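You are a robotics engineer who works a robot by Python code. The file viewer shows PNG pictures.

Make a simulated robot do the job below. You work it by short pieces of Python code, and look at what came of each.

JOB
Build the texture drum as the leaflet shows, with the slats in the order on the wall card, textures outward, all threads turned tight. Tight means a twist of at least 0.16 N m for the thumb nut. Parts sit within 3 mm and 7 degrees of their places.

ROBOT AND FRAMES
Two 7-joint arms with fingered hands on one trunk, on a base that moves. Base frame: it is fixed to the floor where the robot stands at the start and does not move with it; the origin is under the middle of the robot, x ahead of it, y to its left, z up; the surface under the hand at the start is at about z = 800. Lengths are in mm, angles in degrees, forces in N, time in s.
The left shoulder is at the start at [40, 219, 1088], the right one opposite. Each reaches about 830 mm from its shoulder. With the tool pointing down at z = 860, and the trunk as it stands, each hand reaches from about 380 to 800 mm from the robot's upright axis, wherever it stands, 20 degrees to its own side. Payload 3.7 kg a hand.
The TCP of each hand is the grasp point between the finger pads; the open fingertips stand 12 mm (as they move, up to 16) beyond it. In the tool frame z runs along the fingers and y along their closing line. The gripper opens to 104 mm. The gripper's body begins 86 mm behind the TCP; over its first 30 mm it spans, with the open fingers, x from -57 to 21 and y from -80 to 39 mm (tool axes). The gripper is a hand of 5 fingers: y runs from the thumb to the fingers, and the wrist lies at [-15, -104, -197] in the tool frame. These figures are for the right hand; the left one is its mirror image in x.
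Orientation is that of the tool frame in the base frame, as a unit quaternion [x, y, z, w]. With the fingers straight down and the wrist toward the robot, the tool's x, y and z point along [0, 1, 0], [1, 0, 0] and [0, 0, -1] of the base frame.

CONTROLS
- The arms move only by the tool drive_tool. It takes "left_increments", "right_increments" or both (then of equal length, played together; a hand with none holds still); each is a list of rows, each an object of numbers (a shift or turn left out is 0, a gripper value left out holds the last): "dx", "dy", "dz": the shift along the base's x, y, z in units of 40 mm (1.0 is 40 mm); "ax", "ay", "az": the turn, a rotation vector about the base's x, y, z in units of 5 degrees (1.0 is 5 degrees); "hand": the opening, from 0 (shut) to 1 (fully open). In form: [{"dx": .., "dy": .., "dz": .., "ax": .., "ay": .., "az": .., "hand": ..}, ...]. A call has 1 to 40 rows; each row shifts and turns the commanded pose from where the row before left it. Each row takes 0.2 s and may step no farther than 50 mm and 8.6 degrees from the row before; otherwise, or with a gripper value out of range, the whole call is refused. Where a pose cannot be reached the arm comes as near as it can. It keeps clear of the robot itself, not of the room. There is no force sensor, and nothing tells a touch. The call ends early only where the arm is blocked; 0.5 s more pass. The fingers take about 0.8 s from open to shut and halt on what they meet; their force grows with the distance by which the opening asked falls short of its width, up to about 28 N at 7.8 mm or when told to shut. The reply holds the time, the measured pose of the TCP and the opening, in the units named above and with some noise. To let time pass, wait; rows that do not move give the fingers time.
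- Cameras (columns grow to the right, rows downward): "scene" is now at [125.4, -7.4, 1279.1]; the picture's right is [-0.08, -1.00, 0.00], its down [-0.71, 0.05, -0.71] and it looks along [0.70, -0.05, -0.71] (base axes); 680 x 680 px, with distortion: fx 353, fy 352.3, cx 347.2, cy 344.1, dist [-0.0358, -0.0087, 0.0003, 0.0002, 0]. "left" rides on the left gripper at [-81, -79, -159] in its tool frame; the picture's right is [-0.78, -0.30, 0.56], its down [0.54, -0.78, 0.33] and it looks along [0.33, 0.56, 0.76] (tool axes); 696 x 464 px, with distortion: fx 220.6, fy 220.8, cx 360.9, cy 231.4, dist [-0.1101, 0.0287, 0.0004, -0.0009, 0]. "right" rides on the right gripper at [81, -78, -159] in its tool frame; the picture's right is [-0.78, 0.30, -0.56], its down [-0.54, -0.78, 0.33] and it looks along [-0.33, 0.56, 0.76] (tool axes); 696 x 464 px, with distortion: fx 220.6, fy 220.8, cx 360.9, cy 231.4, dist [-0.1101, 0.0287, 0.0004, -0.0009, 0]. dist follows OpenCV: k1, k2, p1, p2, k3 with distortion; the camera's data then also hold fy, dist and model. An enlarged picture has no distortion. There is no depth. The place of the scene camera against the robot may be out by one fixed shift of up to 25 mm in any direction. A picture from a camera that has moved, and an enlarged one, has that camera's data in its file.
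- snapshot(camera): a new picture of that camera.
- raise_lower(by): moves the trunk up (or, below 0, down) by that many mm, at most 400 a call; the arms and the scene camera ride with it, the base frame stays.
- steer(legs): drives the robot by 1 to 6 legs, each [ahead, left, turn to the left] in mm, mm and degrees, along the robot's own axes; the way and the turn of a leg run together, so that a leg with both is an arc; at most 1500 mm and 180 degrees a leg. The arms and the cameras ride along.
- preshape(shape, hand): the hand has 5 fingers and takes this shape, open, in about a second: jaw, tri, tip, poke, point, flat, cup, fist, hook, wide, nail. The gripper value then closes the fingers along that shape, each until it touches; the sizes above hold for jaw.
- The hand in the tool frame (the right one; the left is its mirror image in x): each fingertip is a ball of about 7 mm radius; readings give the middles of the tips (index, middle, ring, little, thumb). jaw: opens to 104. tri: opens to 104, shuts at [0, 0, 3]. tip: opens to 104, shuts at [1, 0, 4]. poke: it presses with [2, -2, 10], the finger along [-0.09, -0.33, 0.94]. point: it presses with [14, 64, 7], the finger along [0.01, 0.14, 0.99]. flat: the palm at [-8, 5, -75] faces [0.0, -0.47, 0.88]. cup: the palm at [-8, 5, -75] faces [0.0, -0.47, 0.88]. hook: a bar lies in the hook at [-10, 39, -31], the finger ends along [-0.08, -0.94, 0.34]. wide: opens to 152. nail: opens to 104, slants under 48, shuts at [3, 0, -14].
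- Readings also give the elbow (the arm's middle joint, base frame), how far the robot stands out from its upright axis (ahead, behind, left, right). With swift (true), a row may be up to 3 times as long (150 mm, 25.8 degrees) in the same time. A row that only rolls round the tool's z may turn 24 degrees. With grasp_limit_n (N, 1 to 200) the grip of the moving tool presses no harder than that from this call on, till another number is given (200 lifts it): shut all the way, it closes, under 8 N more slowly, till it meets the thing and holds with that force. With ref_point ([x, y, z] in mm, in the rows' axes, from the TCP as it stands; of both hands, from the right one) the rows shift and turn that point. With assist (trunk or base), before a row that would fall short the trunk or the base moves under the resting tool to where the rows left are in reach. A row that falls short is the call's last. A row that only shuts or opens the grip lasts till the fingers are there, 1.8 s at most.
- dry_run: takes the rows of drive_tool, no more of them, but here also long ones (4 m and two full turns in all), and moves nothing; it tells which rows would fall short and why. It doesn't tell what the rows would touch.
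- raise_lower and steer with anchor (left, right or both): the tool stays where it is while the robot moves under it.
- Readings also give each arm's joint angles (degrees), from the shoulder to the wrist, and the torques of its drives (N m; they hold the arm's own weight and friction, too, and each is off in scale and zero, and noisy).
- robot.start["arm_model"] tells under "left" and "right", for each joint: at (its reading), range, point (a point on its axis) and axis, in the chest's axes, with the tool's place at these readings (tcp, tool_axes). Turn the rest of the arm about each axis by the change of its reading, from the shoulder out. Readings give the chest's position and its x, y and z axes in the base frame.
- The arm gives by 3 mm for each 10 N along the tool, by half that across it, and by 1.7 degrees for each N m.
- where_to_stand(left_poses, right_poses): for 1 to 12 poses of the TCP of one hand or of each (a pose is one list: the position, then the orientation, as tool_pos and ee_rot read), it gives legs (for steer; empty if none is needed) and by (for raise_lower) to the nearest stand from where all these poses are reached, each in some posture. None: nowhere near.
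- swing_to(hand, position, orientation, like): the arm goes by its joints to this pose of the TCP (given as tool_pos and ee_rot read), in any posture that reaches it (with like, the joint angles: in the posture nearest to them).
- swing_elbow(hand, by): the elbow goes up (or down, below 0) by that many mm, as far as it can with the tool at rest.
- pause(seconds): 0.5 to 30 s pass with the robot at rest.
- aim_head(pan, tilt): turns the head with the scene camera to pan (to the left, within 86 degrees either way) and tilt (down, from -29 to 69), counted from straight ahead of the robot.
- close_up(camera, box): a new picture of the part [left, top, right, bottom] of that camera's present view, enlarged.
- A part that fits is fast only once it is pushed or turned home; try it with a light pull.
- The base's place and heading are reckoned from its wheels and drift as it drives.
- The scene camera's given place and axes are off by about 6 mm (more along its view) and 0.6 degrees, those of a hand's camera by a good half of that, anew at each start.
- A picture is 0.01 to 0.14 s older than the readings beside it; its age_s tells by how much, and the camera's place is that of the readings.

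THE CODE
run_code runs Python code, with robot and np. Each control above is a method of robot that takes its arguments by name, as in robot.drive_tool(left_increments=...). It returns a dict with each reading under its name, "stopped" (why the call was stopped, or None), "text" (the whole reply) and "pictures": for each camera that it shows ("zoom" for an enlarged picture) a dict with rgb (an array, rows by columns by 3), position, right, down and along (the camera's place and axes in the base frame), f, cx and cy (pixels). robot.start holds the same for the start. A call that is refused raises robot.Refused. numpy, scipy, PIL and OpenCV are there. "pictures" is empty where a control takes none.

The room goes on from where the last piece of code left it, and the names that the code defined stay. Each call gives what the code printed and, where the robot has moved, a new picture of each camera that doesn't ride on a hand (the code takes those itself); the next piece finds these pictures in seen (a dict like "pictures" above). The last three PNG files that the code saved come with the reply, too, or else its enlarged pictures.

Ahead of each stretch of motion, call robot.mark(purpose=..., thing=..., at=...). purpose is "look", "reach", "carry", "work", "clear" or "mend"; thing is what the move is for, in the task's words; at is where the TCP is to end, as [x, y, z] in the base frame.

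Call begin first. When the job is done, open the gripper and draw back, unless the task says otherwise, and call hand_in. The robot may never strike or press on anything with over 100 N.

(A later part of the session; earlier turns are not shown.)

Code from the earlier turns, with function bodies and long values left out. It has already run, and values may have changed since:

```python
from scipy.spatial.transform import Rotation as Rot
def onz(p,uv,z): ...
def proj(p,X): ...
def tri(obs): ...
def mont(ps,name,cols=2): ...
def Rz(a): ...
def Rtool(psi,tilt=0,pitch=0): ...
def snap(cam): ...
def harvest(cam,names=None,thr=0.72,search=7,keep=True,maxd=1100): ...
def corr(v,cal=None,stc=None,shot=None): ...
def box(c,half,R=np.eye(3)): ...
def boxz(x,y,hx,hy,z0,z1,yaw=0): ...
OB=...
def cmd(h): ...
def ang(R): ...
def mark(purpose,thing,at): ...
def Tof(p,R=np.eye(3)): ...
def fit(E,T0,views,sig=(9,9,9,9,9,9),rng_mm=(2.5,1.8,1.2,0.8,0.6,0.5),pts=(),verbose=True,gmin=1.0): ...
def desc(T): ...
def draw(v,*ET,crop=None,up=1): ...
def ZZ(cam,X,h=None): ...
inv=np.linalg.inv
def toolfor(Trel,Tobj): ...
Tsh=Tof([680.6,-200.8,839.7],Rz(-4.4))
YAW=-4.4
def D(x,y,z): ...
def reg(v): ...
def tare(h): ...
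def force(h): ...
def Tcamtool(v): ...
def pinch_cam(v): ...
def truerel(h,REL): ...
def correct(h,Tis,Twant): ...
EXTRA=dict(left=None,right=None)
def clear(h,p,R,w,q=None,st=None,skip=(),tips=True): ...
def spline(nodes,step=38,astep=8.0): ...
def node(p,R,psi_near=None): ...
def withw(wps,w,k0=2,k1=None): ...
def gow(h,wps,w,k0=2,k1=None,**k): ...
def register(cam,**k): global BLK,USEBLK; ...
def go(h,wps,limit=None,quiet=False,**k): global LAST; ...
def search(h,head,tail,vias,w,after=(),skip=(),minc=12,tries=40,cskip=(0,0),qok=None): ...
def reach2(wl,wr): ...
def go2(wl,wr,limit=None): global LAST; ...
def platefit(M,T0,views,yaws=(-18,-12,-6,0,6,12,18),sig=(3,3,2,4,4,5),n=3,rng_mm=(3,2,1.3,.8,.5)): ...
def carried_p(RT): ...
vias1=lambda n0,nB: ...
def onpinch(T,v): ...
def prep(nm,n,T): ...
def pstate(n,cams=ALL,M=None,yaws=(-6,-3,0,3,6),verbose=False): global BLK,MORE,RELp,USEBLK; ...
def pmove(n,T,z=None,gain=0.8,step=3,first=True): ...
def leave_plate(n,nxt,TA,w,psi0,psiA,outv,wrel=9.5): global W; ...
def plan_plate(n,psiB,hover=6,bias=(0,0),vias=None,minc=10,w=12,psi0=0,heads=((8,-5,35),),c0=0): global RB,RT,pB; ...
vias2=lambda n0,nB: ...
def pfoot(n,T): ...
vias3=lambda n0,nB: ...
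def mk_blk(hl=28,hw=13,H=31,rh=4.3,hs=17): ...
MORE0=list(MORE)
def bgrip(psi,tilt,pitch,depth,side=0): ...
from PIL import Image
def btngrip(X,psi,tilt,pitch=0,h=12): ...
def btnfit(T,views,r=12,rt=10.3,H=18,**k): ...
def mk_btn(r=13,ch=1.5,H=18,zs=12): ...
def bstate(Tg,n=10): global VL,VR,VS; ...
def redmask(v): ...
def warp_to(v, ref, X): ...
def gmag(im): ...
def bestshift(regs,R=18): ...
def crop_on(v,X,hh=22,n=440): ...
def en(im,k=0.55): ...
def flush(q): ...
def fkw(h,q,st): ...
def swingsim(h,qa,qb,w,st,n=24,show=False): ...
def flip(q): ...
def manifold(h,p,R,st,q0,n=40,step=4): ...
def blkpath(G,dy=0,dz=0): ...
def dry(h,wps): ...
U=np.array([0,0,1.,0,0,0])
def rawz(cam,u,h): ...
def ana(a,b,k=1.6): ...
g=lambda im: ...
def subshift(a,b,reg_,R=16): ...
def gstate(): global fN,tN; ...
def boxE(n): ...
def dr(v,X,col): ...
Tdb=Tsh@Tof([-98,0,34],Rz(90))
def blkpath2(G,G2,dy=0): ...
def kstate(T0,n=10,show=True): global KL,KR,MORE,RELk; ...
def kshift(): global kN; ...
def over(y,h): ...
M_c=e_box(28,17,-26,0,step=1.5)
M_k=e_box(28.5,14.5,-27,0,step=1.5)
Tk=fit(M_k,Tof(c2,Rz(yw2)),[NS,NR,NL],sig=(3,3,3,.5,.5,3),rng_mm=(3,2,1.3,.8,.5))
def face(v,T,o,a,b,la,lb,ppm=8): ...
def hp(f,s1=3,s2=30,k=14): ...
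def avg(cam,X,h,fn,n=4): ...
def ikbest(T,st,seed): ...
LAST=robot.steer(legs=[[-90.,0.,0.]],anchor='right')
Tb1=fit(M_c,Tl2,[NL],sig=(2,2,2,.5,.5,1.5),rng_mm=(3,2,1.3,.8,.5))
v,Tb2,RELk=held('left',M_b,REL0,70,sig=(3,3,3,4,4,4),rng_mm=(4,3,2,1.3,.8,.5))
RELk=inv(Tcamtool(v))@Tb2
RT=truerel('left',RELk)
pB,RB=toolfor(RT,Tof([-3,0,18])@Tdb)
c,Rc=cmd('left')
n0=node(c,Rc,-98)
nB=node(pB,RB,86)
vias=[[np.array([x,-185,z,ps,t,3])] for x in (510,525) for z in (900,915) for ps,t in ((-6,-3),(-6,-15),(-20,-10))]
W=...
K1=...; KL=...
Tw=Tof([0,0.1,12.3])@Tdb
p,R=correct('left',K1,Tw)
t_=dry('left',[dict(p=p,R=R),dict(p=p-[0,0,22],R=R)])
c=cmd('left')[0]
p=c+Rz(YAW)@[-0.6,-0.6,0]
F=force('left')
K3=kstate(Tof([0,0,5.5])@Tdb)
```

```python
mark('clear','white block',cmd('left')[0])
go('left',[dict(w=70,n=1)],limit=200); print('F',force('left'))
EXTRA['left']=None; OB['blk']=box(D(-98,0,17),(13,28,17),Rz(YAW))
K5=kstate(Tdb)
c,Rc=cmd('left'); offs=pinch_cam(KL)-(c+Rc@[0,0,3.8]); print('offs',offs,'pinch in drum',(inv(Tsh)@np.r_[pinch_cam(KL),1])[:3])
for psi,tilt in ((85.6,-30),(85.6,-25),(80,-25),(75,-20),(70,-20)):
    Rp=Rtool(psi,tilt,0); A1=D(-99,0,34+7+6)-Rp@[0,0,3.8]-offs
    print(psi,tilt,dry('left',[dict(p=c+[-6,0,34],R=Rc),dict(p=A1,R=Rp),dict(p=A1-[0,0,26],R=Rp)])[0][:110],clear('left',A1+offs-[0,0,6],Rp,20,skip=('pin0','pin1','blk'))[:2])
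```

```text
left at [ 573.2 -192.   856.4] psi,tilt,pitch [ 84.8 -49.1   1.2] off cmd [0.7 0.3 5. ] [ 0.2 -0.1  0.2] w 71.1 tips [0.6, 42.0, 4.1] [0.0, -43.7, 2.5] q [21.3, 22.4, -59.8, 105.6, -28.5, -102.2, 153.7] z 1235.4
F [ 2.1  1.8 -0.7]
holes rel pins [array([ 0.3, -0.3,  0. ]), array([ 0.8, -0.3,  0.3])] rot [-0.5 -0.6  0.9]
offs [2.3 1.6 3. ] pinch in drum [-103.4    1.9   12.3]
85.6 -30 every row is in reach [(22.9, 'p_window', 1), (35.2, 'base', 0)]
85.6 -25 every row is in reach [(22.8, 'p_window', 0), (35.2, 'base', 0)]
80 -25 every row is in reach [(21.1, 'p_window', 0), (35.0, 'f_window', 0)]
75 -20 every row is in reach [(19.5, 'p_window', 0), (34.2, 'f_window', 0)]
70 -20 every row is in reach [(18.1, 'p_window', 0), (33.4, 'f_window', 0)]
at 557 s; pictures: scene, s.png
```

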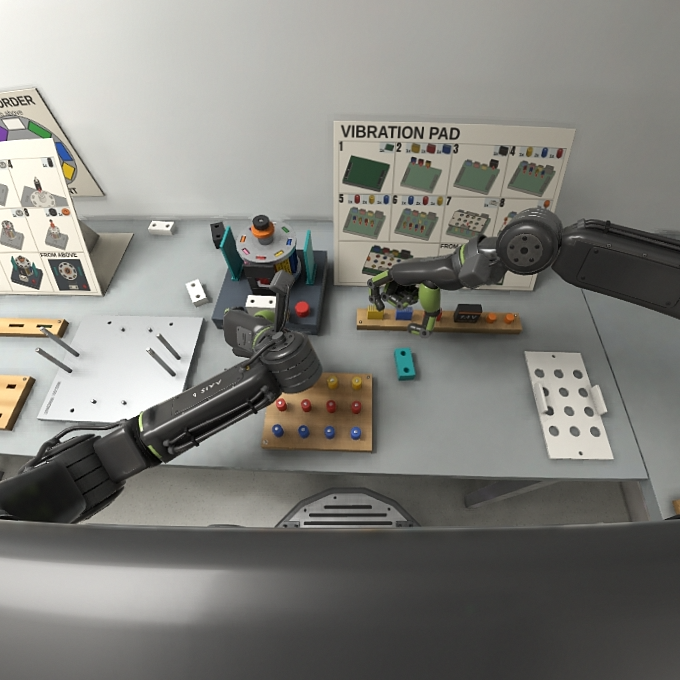

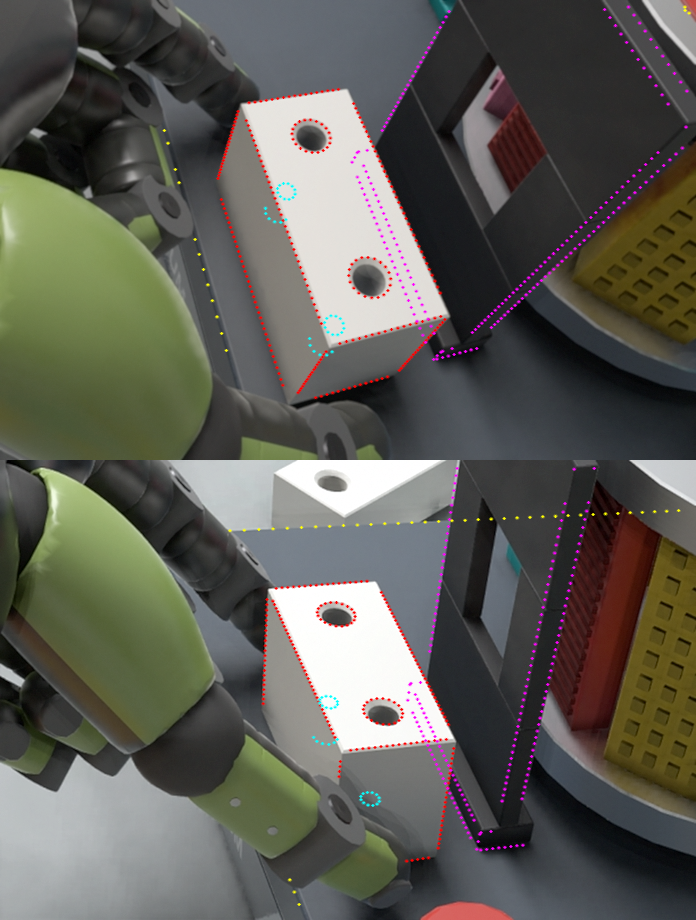

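```python
Rp=Rtool(83,-21,0); A1=D(-99,0,34+7+7)-Rp@[0,0,3.8]-offs
Rm=Rot.from_rotvec(Rot.from_matrix(Rp@Rc.T).as_rotvec()*0.25).as_matrix()@Rc
pth=[dict(p=c+[-4,0,41],R=Rc,n=2),dict(p=c+[-2,0,43],R=Rm,n=1),dict(p=A1,R=Rp,w=20,n=4)]
t_=dry('left',pth+[dict(p=A1-[0,0,28],R=Rp)]); print(t_)
if t_[0].startswith('every'):
    mark('work','white block',A1-[0,0,7]); go('left',pth,limit=200)
    K6=kstate(Tdb); Tt=Tcamtool(KL)
    for k in (0,4):
        tipi=pinch_cam(KL)+Tt[:3,:3]@(np.array(LAST['left_fingertips'][k])-[0,0,3.8]); print('tip in drum',(inv(Tsh)@np.r_[tipi,1])[:3])
else: Image.fromarray(v['rgb'][::4,::4]).save('s.png')
```

```text
['every row is in reach']
left at [ 578.5 -194.5  890. ] psi,tilt,pitch [ 83.  -20.9   0.1] off cmd [0.3 0.2 1.8] [-0.1  0.1  0. ] w 23.1 tips [0.2, 17.6, 4.4] [0.4, -18.6, 3.2] q [22.1, 3.7, -34.4, 102.8, -29.5, -115.4, 107.7] z 1235.6
holes rel pins [array([ 0.1, -0.4,  0.1]), array([ 0.6, -0.4,  0.4])] rot [-0.5 -0.2  0.9]
tip in drum [-99.4  15.7  45.1]
tip in drum [-101.5  -20.5   46.3]
at 558 s; pictures: scene, s.png
```

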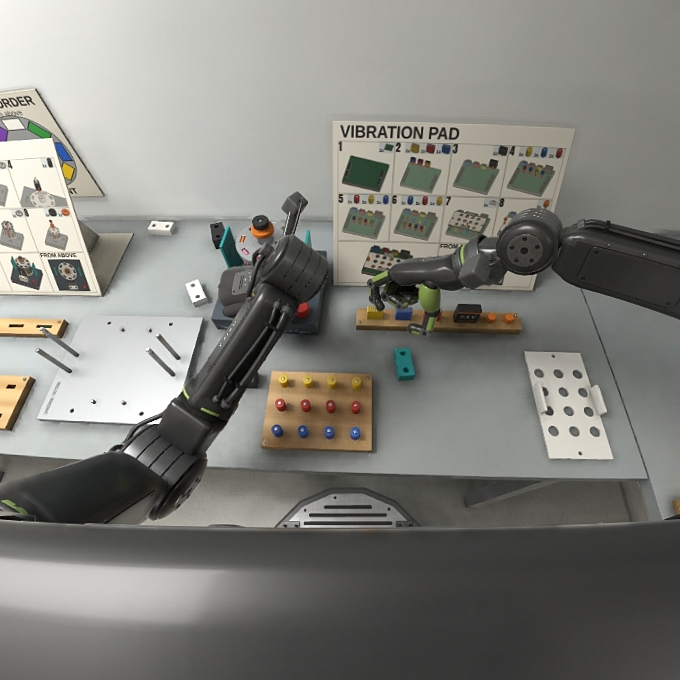

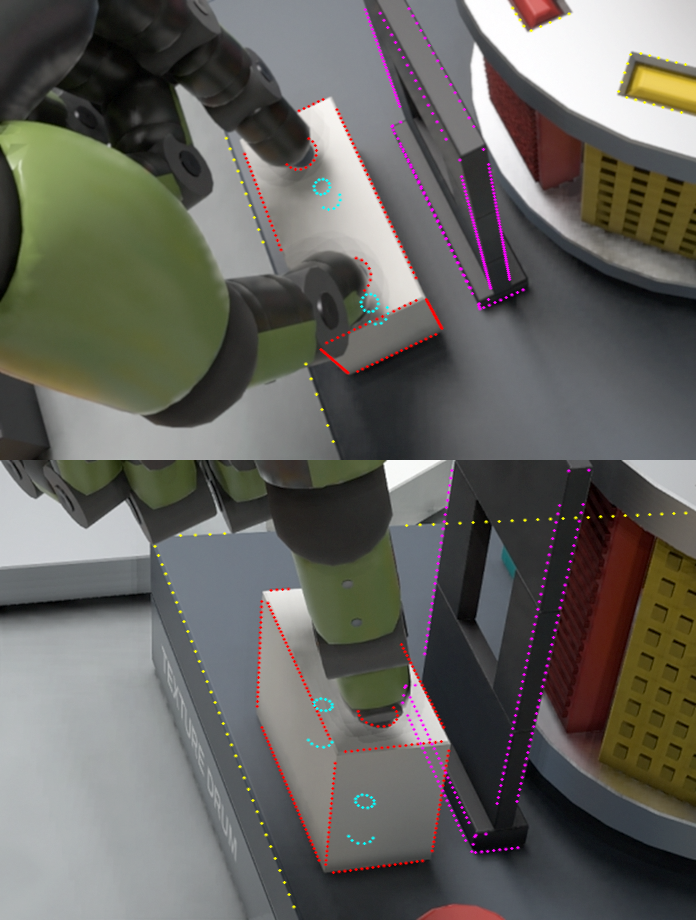

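```python
sR=snap('right'); uK=proj(corr(sR),D(-98,-10,14)); k0=rawz('right',uK,30)
def kshift2():
    global kN
    kN=rawz('right',uK,30); b=subshift(k0,kN,(430,220,690,450)); print('base px',b,'block rel px',subshift(k0,kN,(300,290,425,345))-b,subshift(k0,kN,(240,130,320,330))-b)
tare('left'); c=cmd('left')[0]; p=c+Rz(YAW)@[1.5,2.2,0]
go('left',[dict(p=p-[0,0,2],n=1),dict(p=p-[0,0,14.5],n=5)],limit=200); print('F',force('left')); kshift2()
mont([en(kN,.8),en(reg(ZZ('left',D(-98,0,30),70))['rgb'],.8)],'s.png')
```

```text
left at [ 581.4 -192.2  884.3] psi,tilt,pitch [ 83.  -21.7   0. ] off cmd [ 1.5  0.4 10.6] [-0.1 -0.7  0. ] w 20.3 tips [-0.1, 15.8, 4.5] [-0.9, -18.3, 2.5] q [21.5, 4.0, -34.1, 101.8, -29.6, -113.3, 108.8] z 1234.7
F [-0.4  1.2 13.8]
base px [2.2 1. ] block rel px [-2.2  1. ] [1.6 4.7]
at 560 s; pictures: scene, s.png
```

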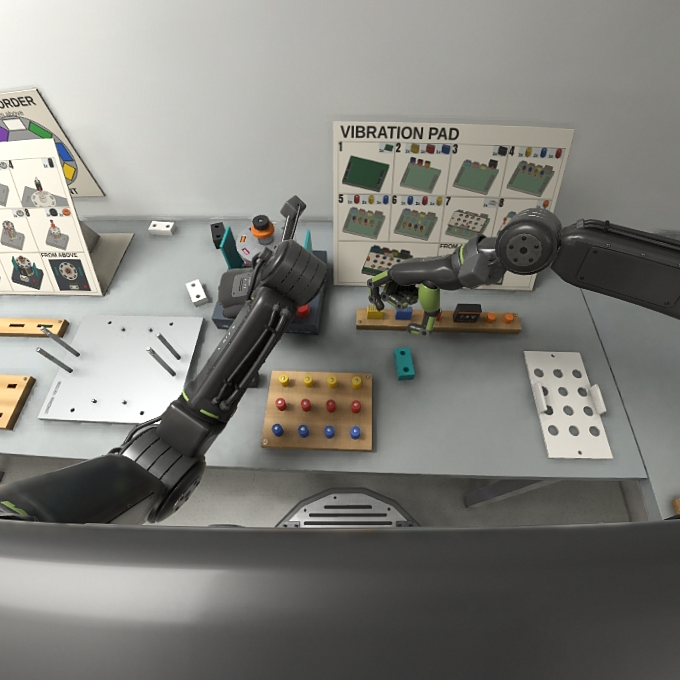

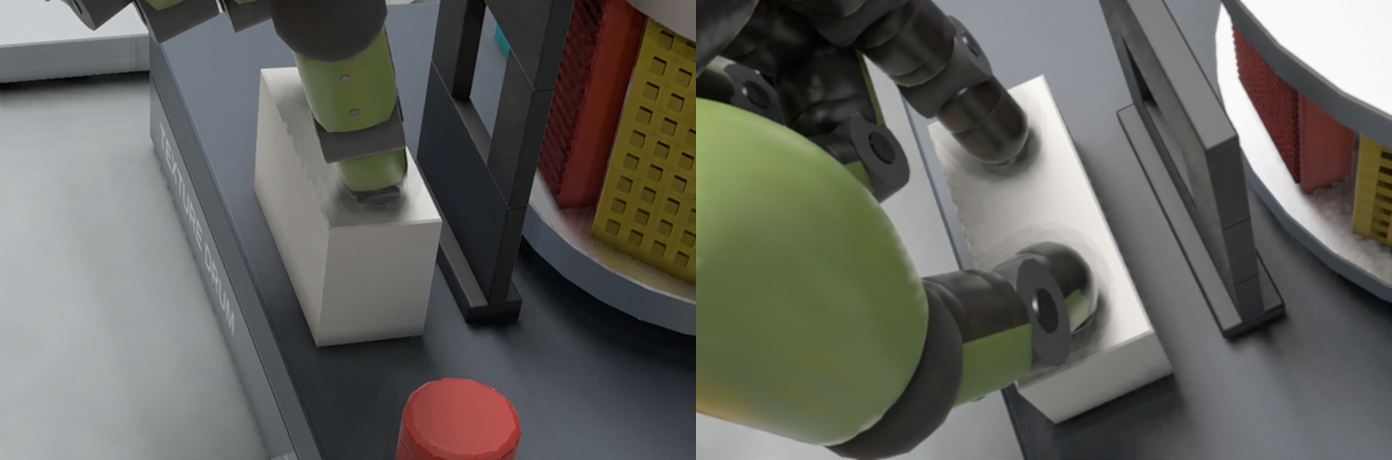

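```python
k0=kN
go('left',[dict(p=p-[0,0,21.5],n=4)],limit=200); print('F',force('left')); kshift2()
mont([en(kN,.8),ana(k0,kN,1.3)],'s.png')
```

```text
left at [ 581.3 -192.3  884.2] psi,tilt,pitch [ 83.2 -22.5  -0.5] off cmd [ 1.4  0.3 17.5] [ 0.3 -1.5  0.2] w 20.4 tips [-0.1, 15.8, 4.5] [-0.9, -18.3, 2.5] q [21.2, 3.9, -34.3, 101.6, -30.4, -112.7, 109.3] z 1234.9
F [-0.3  3.4 26.2]
base px [3.1 1.8] block rel px [ 0.  -0.5] [0.8 2. ]
at 561 s; pictures: scene, s.png
```

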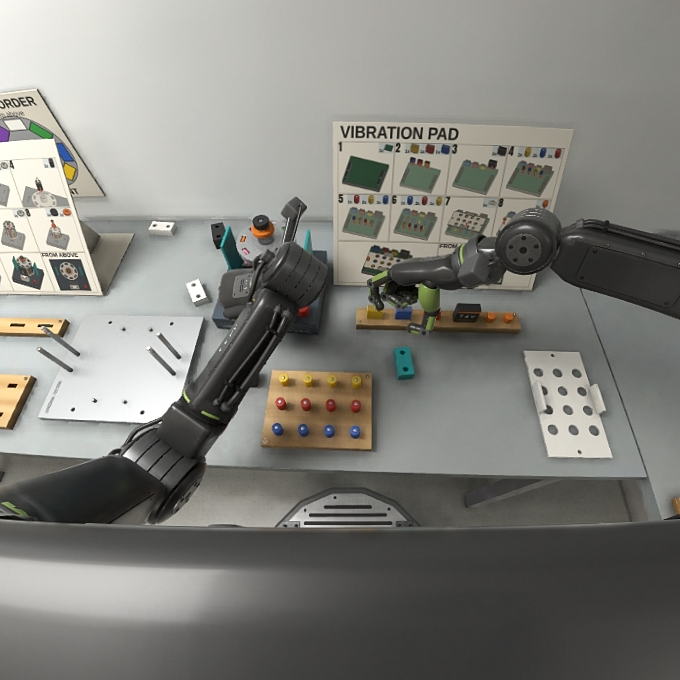

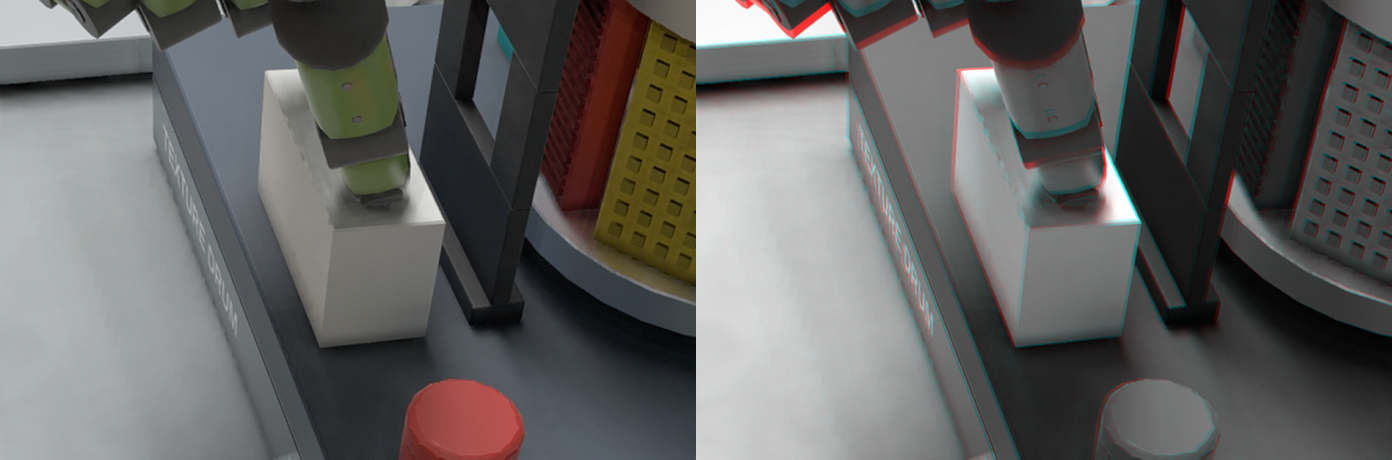

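```python
c,Rc=cmd('left'); n0=node(c+[0,0,24],Rc,83)
nE=np.array([470,-60,1030,5,0,0.])
vias=[[np.array([x,y,z,ps,-18,0])] for x in (545,530) for y in (-185,-160) for z in (950,975) for ps in (55,45)]
W=search('left',[n0,n0+[-6,0,22,-8,0,0]],[nE],vias,60,minc=12,skip=('blk','pin0','pin1'))
W2,_=withw(W,104,3,9)
for x in W2:
    if 'wf' in x: x['w']=20+84*x['wf']
print([int(clear('left',wp['p'],wp['R'],wp.get('w',20 if i<3 else 104))[0][0]) for i,wp in enumerate(W2)])
pr,Rr=cmd('right'); WR=[dict(p=pr+[-25,-25,25],w=104,n=6)]
WL=[dict(p=c+[0,0,24],R=Rc,n=3)]+W2; t_=reach2(WL,WR); print(t_.split('\n')[0])
if t_.startswith('every'):
    mark('clear','white block',nE[:3]); go2(WL,WR,limit=200)
MORE=MORE0+[OB['blk']]
for cam in ('left','right','scene'): register(cam)
FS=reg(ZZ('scene',D(-25,0,50),62)); FR=reg(ZZ('right',D(-25,0,50),85)); FL=reg(ZZ('left',D(-25,0,50),95))
Image.fromarray(FS['rgb']).save('s.png'); mont([en(FR['rgb'],.8),en(FL['rgb'],.8)],'s2.png')
```

```text
path 11 rows via [[545, -160, 950, 55, -18, 0]] clear (25.5, 'p_window', 0, 0) tried 1 q [  16.   45.   -0.  141.   41. -109.   38.]
[26, 35, 45, 57, 72, 88, 93, 95, 101, 106, 113]
every row is in reach
left at [ 468.5  -59.5 1032.1] psi,tilt,pitch [ 5.2 -0.2  0.3] off cmd [-1.5  0.5  2.1] [-0.3  0.2  0.2] w 104.3 tips [-0.3, 59.5, 1.9] [0.8, -60.1, 1.6] q [15.6, 56.9, -3.8, 141.7, 47.7, -100.3, 47.2] z 1236.1
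right at [ 474.9 -447.2  951.2] psi,tilt,pitch [48.  25.1  0.1] off cmd [-2.8  0.2  3.5] [-0.   0.  -0.1] w 95.0 tips [1.0, 57.5, 3.8] [0.2, -59.3, 1.4] q [66.0, 58.0, -83.0, 115.8, 92.1, -43.0, 9.2] z 1236.1
reg left 7 shift at target [-0.5 -0.6 -1.1] rot [-0.   0.1 -0.1]
reg right 5 shift at target [-0.9 -1.8  0.1] rot [-0.1  0.  -0.1]
reg scene 4 shift at target [-0.3 -0.6 -0.7] rot [-0.  0. -0.]
at 570 s; pictures: scene, s.png, s2.png
```

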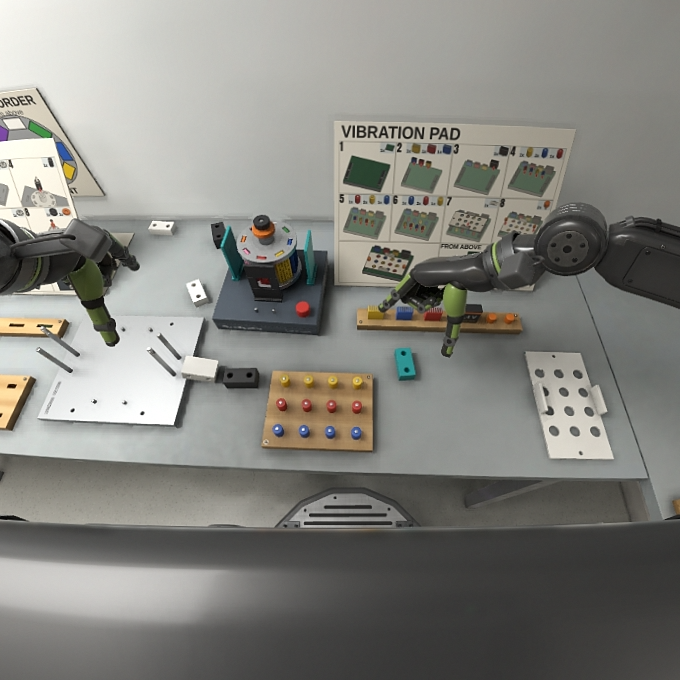

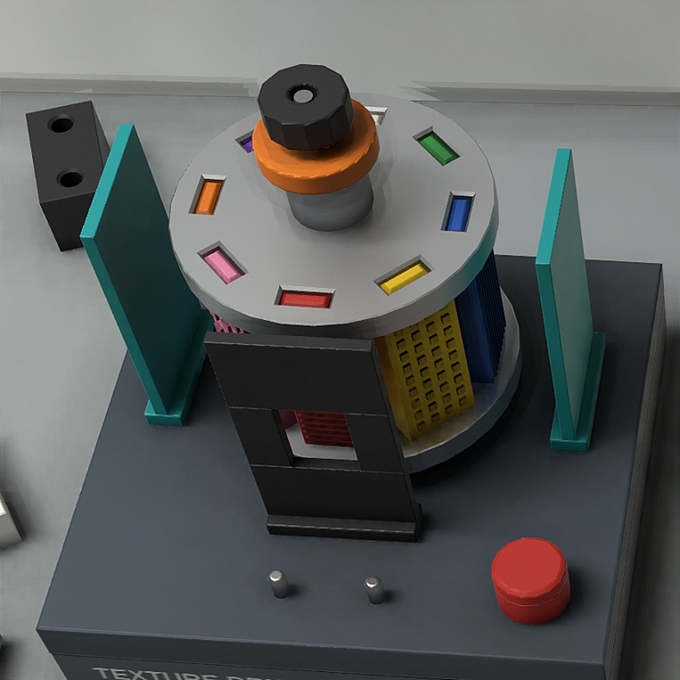

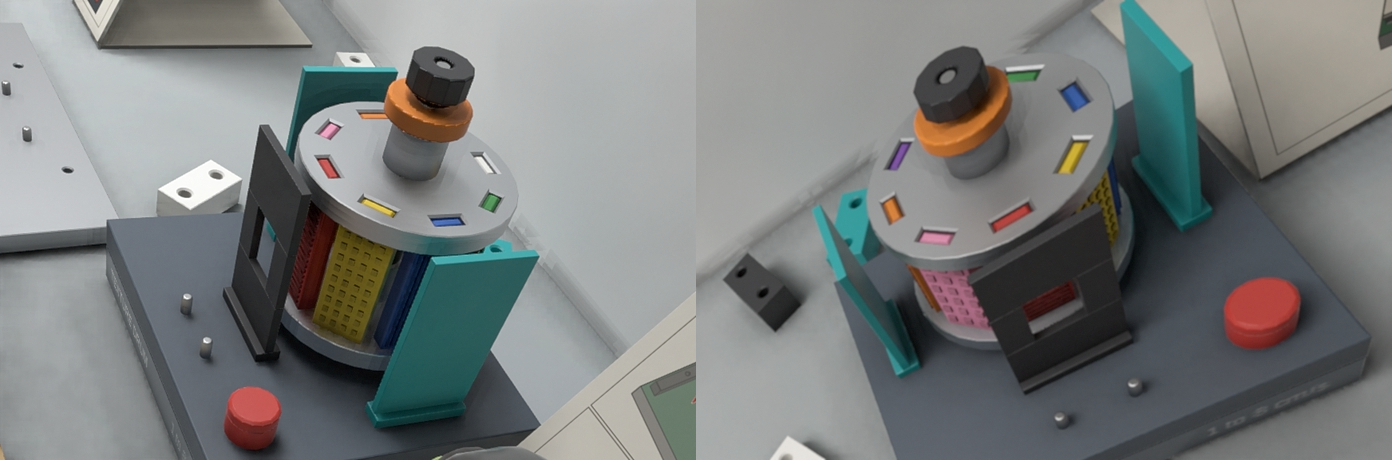

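```python
MORE=list(MORE0); OB.pop('blk',None)
s=reg(snap('scene')); Xn=np.ravel(onz(s,np.array([200,368.]),825))[:3]; print(Xn)
NS=reg(ZZ('scene',Xn+[0,-15,0],42)); NR=reg(ZZ('right',Xn,45)); NL=reg(ZZ('left',Xn,60))
mont([NS,NR,NL,snap('left')['rgb']],'s.png')
```

```text
[471.5 -84.3 825. ]
at 573 s; pictures: s.png
```

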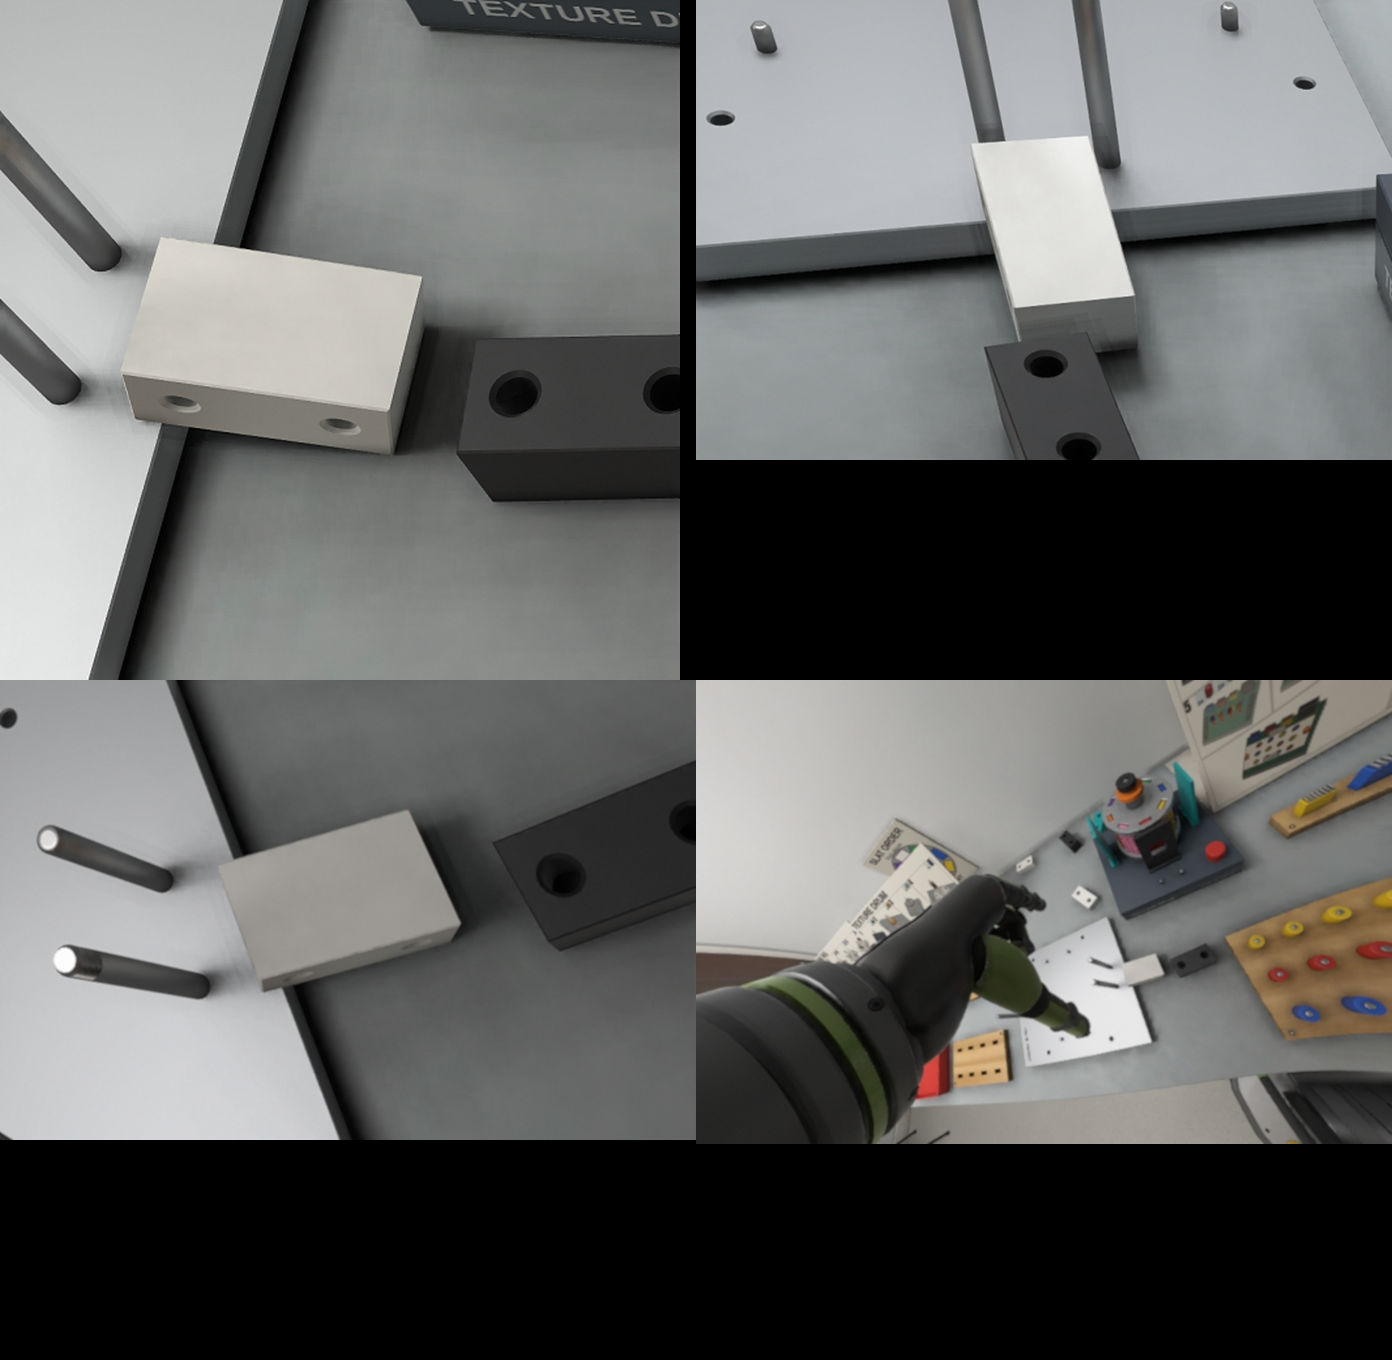

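```python
pp=[((160,238),(1088-696,137),(219,867-680)),((421,276),(1133-696,294),(409,811-680)),((388,411),(1015-696,308),(461,926-680)),((123,375),(972-696,143),(261,982-680))]
C4=np.array([tri([(corr(q),np.array(u,float)) for q,u in zip((NS,NR,NL),us)])[0] for us in pp]); print(C4)
ax=(C4[0]+C4[3]-C4[1]-C4[2]); ax/=np.linalg.norm(ax); ay=(C4[2]+C4[3]-C4[0]-C4[1]); ay-=ax*(ay@ax); ay/=np.linalg.norm(ay)
Tl=fit(M_c,Tof(C4.mean(0),np.c_[ax,ay,np.cross(ax,ay)]),[NS,NR,NL],sig=(3,3,3,3,3,3),rng_mm=(3,2,1.3,.8,.5))
for us in (((104,257),(1110-696,162),(163,881-680)),((63,388),None,(199,987-680))):
    print('post foot',tri([(corr(q),np.array(u,float)) for q,u in zip((NS,NR,NL),us) if u])[0])
print(OB['postsR'],OB['rig'][0])
Tk2=fit(M_k,Tk,[NS,NR,NL],sig=(3,3,1,.5,.5,3),rng_mm=(3,2,1.3,.8,.5)); print(desc(Tk))
got=harvest('scene',search=10,keep=False); print([(g_[0],g_[4][:2].round(1)) for g_ in got])
OB['w3']=box((Tl@[0,0,-13,1])[:3],(28,17,13),Tl[:3,:3])
mont([en(draw(q,(M_c,Tl),(M_k,Tk2)),.8)[(110 if q is NS else 0):][:460] for q in (NS,NR,NL)],'s.png')
```

```text
[[ 488.2  -61.1  841.2]
 [ 486.3 -115.   826.4]
 [ 453.2 -113.5  825.5]
 [ 454.8  -60.4  841.6]]
fit p [471.2 -87.3 832.8] yaw 88.1 lean x -0.9 y -15.4 sd [0.  0.1 0.1 0.2 0.1 0.1] [(212, 0.13), (130, 0.14), (184, 0.1)]
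post foot [497.6 -35.2 814.5]
post foot [463.3 -34.4 814.9]
(array([481. , -35. , 855.5]), array([22. ,  5. , 54.5]), array([[ 1.,  0.,  0.],
       [-0.,  1., -0.],
       [-0.,  0.,  1.]])) [485.3  65.7 808.2]
fit p [ 457.1 -159.4  826.8] yaw 91.4 lean x -0.1 y 0.6 sd [0.1 0.1 0.2 0.3 0.1 0.1] [(113, 0.12), (78, 0.15), (122, 0.18)]
p [ 456.1 -158.5  826.6] yaw 91.9 lean x 0.3 y 0.9
scene 15 median shift [0.1 0.8] spread [0.1 0.2]
[('hBR', array([0.1, 1. ])), ('hFL', array([-0.1,  0.7])), ('hFR', array([0.2, 0.7])), ('w1a', array([0.1, 1.4])), ('w1b', array([-0.5,  1.3])), ('w2a', array([-0.1,  0.8])), ('w2b', array([-0.1,  0.9])), ('k1a', array([-0.1,  1.1])), ('k1b', array([0.1, 1.1])), ('rsR', array([0.3, 0.6])), ('cFL', array([-0. ,  0.7])), ('bBR', array([0.4, 1. ])), ('y4', array([0.2, 0.6])), ('r3', array([0.2, 0.5])), ('b4', array([-0. ,  0.3]))]
at 577 s; pictures: s.png
```

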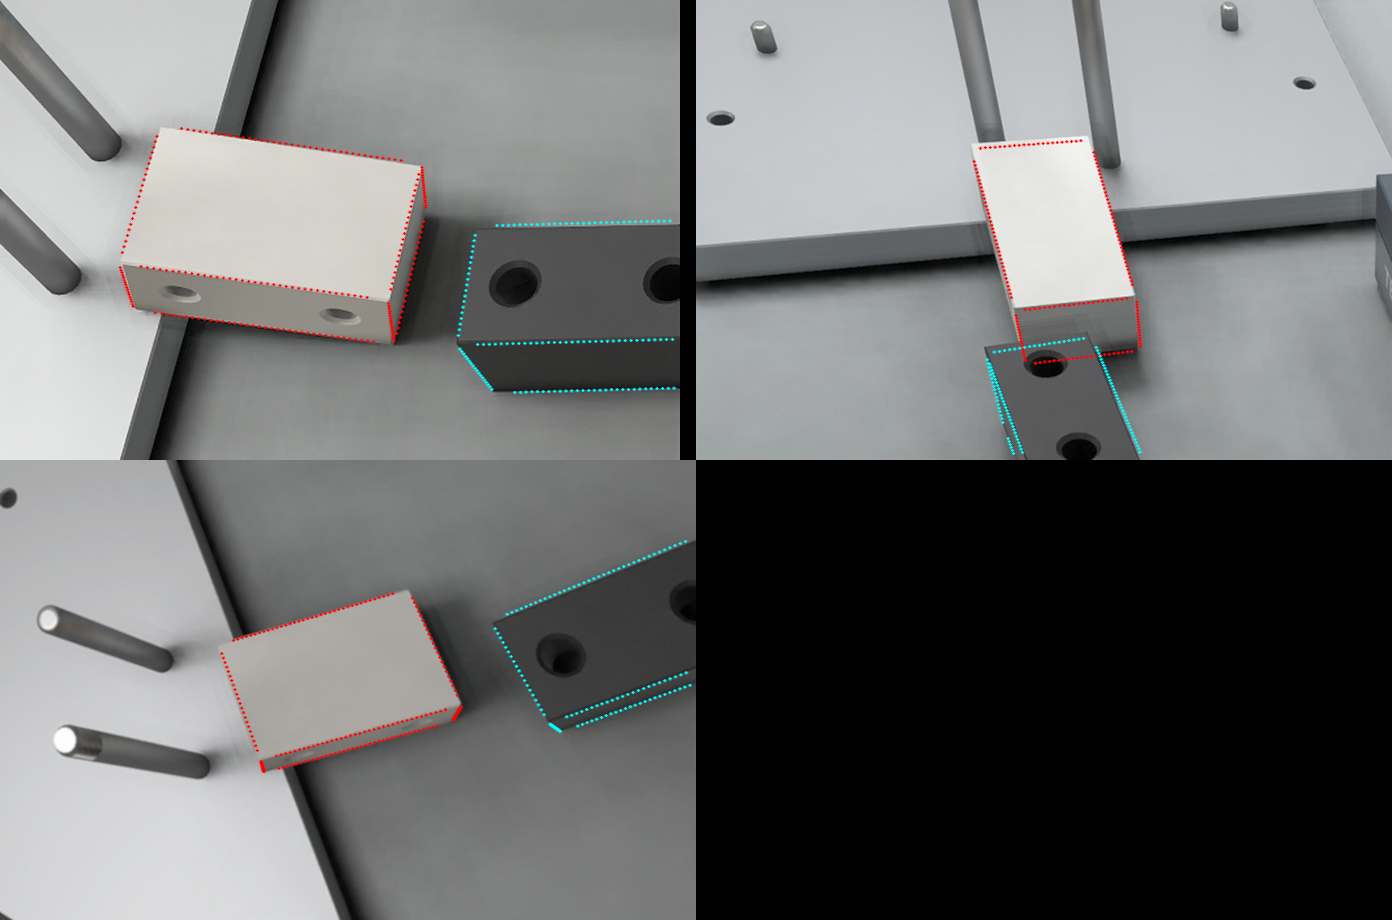

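```python
OB.pop('postsR',None); OB['postA']=boxz(497.6,-35.2,4,4,814,912); OB['postB']=boxz(463.3,-34.4,4,4,814,912); OB['blk2']=boxz(456,-159.3,28,14,800,827,91.6)
pr,Rr=cmd('right'); OB['rh']=box(pr+Rr@[-15,-10,-100],(60,100,115),Rr); OB['rcam']=box(pr+Rr@[81,-78,-159],(30,30,30),Rr)
ez=Tl[:3,1]; ey=Tl[:3,2]; ex=np.cross(ey,ez); print(ex,ey,ez)
Tlie=Tof((Tl@[0,17,-13,1])[:3],np.c_[ex,ey,ez]); res=[]
for tilt in (-44,-50,-56,-62):
  for pitch in (-5,0,5,10,15):
    for dp in (-8,0,8):
      for dep in (19,23):
        G=Tof([0,5,0])@bgrip(dp,tilt,pitch,dep); TP=Tlie@G; TQ=Tdb@G
        a=clear('left',TP[:3,3],TP[:3,:3],64,skip=('w3',))[:3]; b=clear('left',TQ[:3,3],TQ[:3,:3],68,skip=('pin0','pin1','w3'))[:1]
        res.append((min(a[0][0],b[0][0]),tilt,pitch,dp,dep,a,b))
res.sort(key=lambda r:-r[0])
for r_ in res[:8]: print(r_)
print('cross grips')
for tilt in (0,8,15):
    for sx in (0,-3):
        T=Tl@Tof([sx,0,0])@bgrip(-90,tilt,0,10); print(tilt,sx,ang(T[:3,:3]).round(),clear('left',T[:3,3],T[:3,:3],50,skip=('w3',))[:3])
print(robot.pause(seconds=0.5)['text'][:0] if False else '', LAST['right_width'])
Image.fromarray(v['rgb'][::4,::4]).save('s.png')
```

```text
[-0.  -1.  -0.3] [-0.  -0.3  1. ] [-1.  0. -0.]
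(-2.1, -44, -5, -8, 19, [(-2.1, 'blk2', 2), (0.2, 'postB', 9), (2.8, 'table', 0)], [(6.5, 'base', 1)])
(-2.3, -44, -5, -8, 23, [(-2.3, 'blk2', 2), (0.3, 'postB', 9), (2.9, 'table', 0)], [(2.5, 'base', 1)])
(-2.4, -62, -5, 0, 19, [(-2.4, 'blk2', 2), (-2.3, 'postB', 9), (8.9, 'table', 0)], [(7.2, 'base', 1)])
(-2.6, -62, -5, 0, 23, [(-2.6, 'blk2', 2), (-2.0, 'postB', 9), (8.7, 'postA', 1)], [(3.2, 'base', 1)])
(-2.7, -56, -5, 0, 19, [(-2.7, 'postB', 9), (-2.6, 'blk2', 2), (8.7, 'table', 0)], [(6.9, 'base', 1)])
(-2.8, -50, -5, -8, 19, [(-2.8, 'blk2', 2), (0.8, 'postB', 9), (3.1, 'table', 0)], [(6.7, 'base', 1)])
(-2.8, -56, -5, 0, 23, [(-2.8, 'blk2', 2), (-2.5, 'postB', 9), (8.6, 'postA', 1)], [(2.9, 'base', 1)])
(-2.9, -50, -5, 0, 23, [(-2.9, 'postB', 9), (-2.8, 'blk2', 2), (8.4, 'postA', 1)], [(2.7, 'base', 1)])
cross grips
0 0 [-2. 16. -0.] [(7.0, 'postA', 34), (12.9, 'postB', 27), (14.5, 'table', 1)]
0 -3 [-2. 16. -0.] [(9.9, 'postA', 34), (13.7, 'table', 1), (15.7, 'postB', 27)]
8 0 [-2. 24. -0.] [(14.5, 'table', 1), (15.5, 'postA', 34), (20.5, 'rig', 1)]
8 -3 [-2. 24. -0.] [(13.7, 'table', 1), (18.4, 'postA', 34), (22.9, 'rig', 1)]
15 0 [-2. 31. -0.] [(14.5, 'table', 1), (20.5, 'rig', 1), (23.3, 'postA', 34)]
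15 -3 [-2. 31. -0.] [(13.6, 'table', 1), (23.0, 'rig', 1), (26.2, 'postA', 34)]
 95.0
at 577 s; pictures: s.png
```

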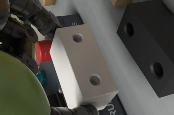

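```python
GC=Tof([-1,0,0])@bgrip(-90,7,0,10.5); TC=Tl@GC
GA=Tof([0,4,0])@bgrip(0,-48,2,18)
def lieframe(T): ez=T[:3,1]; ey=T[:3,2]; return Tof((T@[0,17,-13,1])[:3],np.c_[np.cross(ey,ez),ey,ez])
res=[]
for x in (505,512,519):
  for y in (-150,-170,-190):
    for yaw in (86,98,110):
        Ts=Tof([x,y,825.8],Rz(yaw)); T1_=Ts@GC; T2_=lieframe(Ts)@GA
        a=clear('left',T1_[:3,3],T1_[:3,:3],52,skip=('w3','table'))[0]; b=clear('left',T2_[:3,3],T2_[:3,:3],70,skip=('w3','table'))[0]
        res.append((min(a[0],b[0]),x,y,yaw,a,b))
res.sort(key=lambda r:-r[0])
for r_ in res[:8]: print(r_)
_,x,y,yaw=res[0][:4]; Ts=Tof([x,y,825.8],Rz(yaw)); TS=Ts@GC; TP=lieframe(Ts)@GA; TQ=Tdb@GA
c,Rc=cmd('left'); n0=node(c,Rc,5); nC=node(TC[:3,3],TC[:3,:3],0); nS=node(TS[:3,3],TS[:3,:3],10); nP=node(TP[:3,3],TP[:3,:3],-80); nQ=node(TQ[:3,3],TQ[:3,:3],86); print(nC,nS,nP)
k=dict(step=70,astep=14)
a=spline([n0,nC+[0,-15,110,0,0,0],nC],**k); b=spline([nC,nC+[5,-10,50,0,0,0],nS+50*U,nS],**k); c_=spline([nS,nS+50*U,nP+50*U,nP],**k); d_=spline([nP,nP+50*U,np.array([525,-185,900,0,-3,3]),nQ+[-20,0,45,-8,3,0],nQ],**k)
print(len(a+b+c_+d_),dry('left',a+b+c_+d_))
Image.fromarray(v['rgb'][::4,::4]).save('s.png')
```

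```text
(5.1, 512, -190, 98, (5.1, 'blk2', 1), (8.5, 'blk2', 10))
(3.9, 512, -190, 110, (7.0, 'base', 3), (3.9, 'blk2', 9))
(3.2, 519, -150, 110, (3.2, 'base', 3), (12.8, 'blk2', 10))
(2.4, 512, -150, 110, (2.4, 'blk2', 9), (10.2, 'blk2', 10))
(2.1, 512, -170, 110, (2.1, 'blk2', 9), (4.4, 'blk2', 9))
(1.9, 505, -190, 98, (1.9, 'blk2', 1), (5.1, 'blk2', 10))
(1.7, 519, -150, 86, (1.7, 'base', 2), (15.8, 'blk2', 5))
(1.7, 519, -150, 98, (1.7, 'base', 2), (20.0, 'blk2', 6))
[471.2 -86.8 825.9  -1.8  22.6  -0.4] [ 512.2 -191.4  819.1    8.     7.     0. ] [ 510.5 -190.3  819.6  -82.    42.     2. ]
30 ['every row is in reach']
at 579 s; pictures: scene, s.png
```

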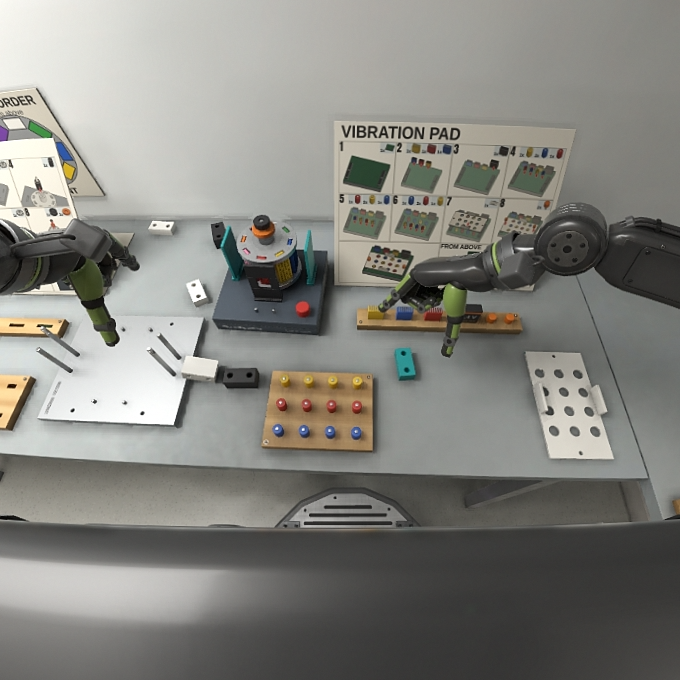

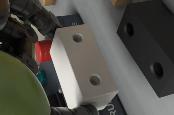

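```python
res=[]
for x in (508,512,516,520):
  for y in (-115,-130,-145,-160,-190,-205,-220,-235):
    for yaw in (86,94,102,110,120):
        Ts=Tof([x,y,825.8],Rz(yaw)); T1_=Ts@GC; T2_=lieframe(Ts)@GA
        a=clear('left',T1_[:3,3],T1_[:3,:3],42,skip=('w3','table'))[0]; b=clear('left',T2_[:3,3],T2_[:3,:3],68,skip=('w3','table'))[0]
        res.append((min(a[0],b[0]),x,y,yaw,a,b))
res.sort(key=lambda r:-r[0])
for r_ in res[:12]: print(r_)
Image.fromarray(v['rgb'][::4,::4]).save('s.png')
```

```text
(11.5, 516, -115, 120, (11.5, 'blk2', 9), (13.2, 'rig', 1))
(11.1, 516, -130, 120, (11.1, 'blk2', 9), (18.6, 'base', 0))
(8.9, 516, -115, 110, (8.9, 'blk2', 9), (9.9, 'rig', 1))
(8.9, 520, -115, 120, (8.9, 'base', 3), (13.1, 'rig', 1))
(8.5, 516, -130, 110, (8.5, 'blk2', 9), (23.5, 'blk2', 6))
(8.3, 516, -145, 120, (10.6, 'base', 3), (8.3, 'blk2', 10))
(8.2, 516, -145, 110, (8.2, 'blk2', 9), (14.6, 'blk2', 10))
(8.1, 516, -115, 102, (8.1, 'blk2', 9), (8.2, 'rig', 1))
(8.0, 512, -115, 120, (8.0, 'blk2', 9), (13.3, 'rig', 1))
(7.8, 520, -130, 120, (7.8, 'base', 3), (14.6, 'base', 0))
(7.6, 512, -130, 120, (7.6, 'blk2', 9), (19.5, 'blk2', 10))
(7.6, 512, -205, 86, (7.6, 'base', 3), (11.3, 'motors', 6))
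at 579 s; pictures: s.png
```

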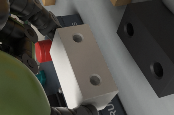

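```python
Ts=Tof([516,-124,825.8],Rz(120)); TS=Ts@GC; TP=lieframe(Ts)@GA
nS=node(TS[:3,3],TS[:3,:3],30); nP=node(TP[:3,3],TP[:3,:3],-60)
print(clear('left',TS[:3,3],TS[:3,:3],42,skip=('w3','table'))[:3],clear('left',TP[:3,3],TP[:3,:3],68,skip=('w3','table'))[:3])
b=spline([nC,nC+[5,-10,40,0,0,0],nS+45*U,nS],**k); c_=spline([nS,nS+50*U,nP+50*U,nP],**k); d_=spline([nP,nP+50*U,np.array([525,-165,900,10,-10,3]),nQ+[-20,0,45,-8,3,0],nQ],**k)
t_=dry('left',a+b+c_+d_); print(t_)
W=search('left',[n0],[nC+[0,-8,70,0,0,0],nC+[0,-4,26,0,0,0]],[[np.array([470,y,z,0,t,0])] for y in (-95,-110) for z in (950,980) for t in (15,22)],60,after=[dict(p=TC[:3,3])],minc=12,skip=('w3',))
if W and t_[0].startswith('every'):
    mark('mend','white block',TC[:3,3]); gow('left',W,50,k0=0,k1=4,limit=200)
    for cam in ('left','right','scene'): register(cam,verbose=False)
    Xn=Tl[:3,3]; NL=reg(ZZ('left',Xn+[0,0,5],70)); NR=reg(ZZ('right',Xn+[0,0,15],45)); NS=reg(ZZ('scene',Xn,40))
    Tb1=fit(M_c,Tl,[NL],sig=(2,2,2,1,1,1.5),rng_mm=(3,2,1.3,.8,.5))
    e1=(inv(Tb1)@np.r_[pinch_cam(NL),1])[:3]; print('in block',e1,'reg only',(inv(Tl)@np.r_[pinch_cam(NL),1])[:3])
mont([en(draw(q,(M_c,t)),.8)[(110 if q is NS else 0):][:460] for q,t in ((NL,Tb1),(NR,Tl),(NS,Tl))],'s.png')
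```

```text
[(11.2, 'blk2', 9), (12.2, 'base', 3), (34.5, 'postA', 34)] [(19.1, 'base', 0), (22.0, 'rig', 1), (24.3, 'blk2', 11)]
Traceback (most recent call last):
  File "code330", line 5, in <module>
    t_=dry('left',a+b+c_+d_); print(t_)
                  ~^~
TypeError: can only concatenate tuple (not "list") to tuple
at 579 s; pictures: none, as the robot has not moved
```

```python
pa=spline([n0,nC+[0,-15,110,0,0,0],nC],**k)
t_=dry('left',pa+b+c_+d_); print(t_)
W=search('left',[n0],[nC+[0,-8,70,0,0,0],nC+[0,-4,26,0,0,0]],[[np.array([470,y,z,0,t,0])] for y in (-95,-110) for z in (950,980) for t in (15,22)],60,after=[dict(p=TC[:3,3])],minc=12,skip=('w3',))
if W and t_[0].startswith('every'):
    mark('mend','white block',TC[:3,3]); gow('left',W,50,k0=0,k1=4,limit=200)
    for cam in ('left','right','scene'): register(cam,verbose=False)
    Xn=Tl[:3,3]; NL=reg(ZZ('left',Xn+[0,0,5],70)); NR=reg(ZZ('right',Xn+[0,0,15],45)); NS=reg(ZZ('scene',Xn,40))
    Tb1=fit(M_c,Tl,[NL],sig=(2,2,2,1,1,1.5),rng_mm=(3,2,1.3,.8,.5))
    e1=(inv(Tb1)@np.r_[pinch_cam(NL),1])[:3]; print('in block',e1,'reg only',(inv(Tl)@np.r_[pinch_cam(NL),1])[:3])
mont([en(draw(q,(M_c,t)),.8)[(110 if q is NS else 0):][:460] for q,t in ((NL,Tb1),(NR,Tl),(NS,Tl))],'s.png')
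```

```text
['every row is in reach']
path 5 rows via [[470, -95, 950, 0, 15, 0]] clear (19.2, 'postA', 34, 4) tried 1 q [ 13.  46. -48. 128.  -2. -91.  46.]
left at [471.5 -90.8 853.4] psi,tilt,pitch [-2.  22.4 -0.1] off cmd [0.3 0.  1.5] [-0.3  0.3  0. ] w 48.9 tips [0.3, 32.3, 4.4] [0.0, -33.0, 3.1] q [11.2, 46.5, -44.7, 129.2, -1.6, -90.8, 44.2] z 1236.1
fit p [471.6 -87.9 833.7] yaw 87.9 lean x -0.9 y -16.2 sd [0.1 0.2 0.2 0.2 0.2 0.1] [(195, 0.07)]
in block [ 3.8 -1.3 16.2] reg only [ 3.2 -1.7 17.3]
at 588 s; pictures: scene, s.png
```

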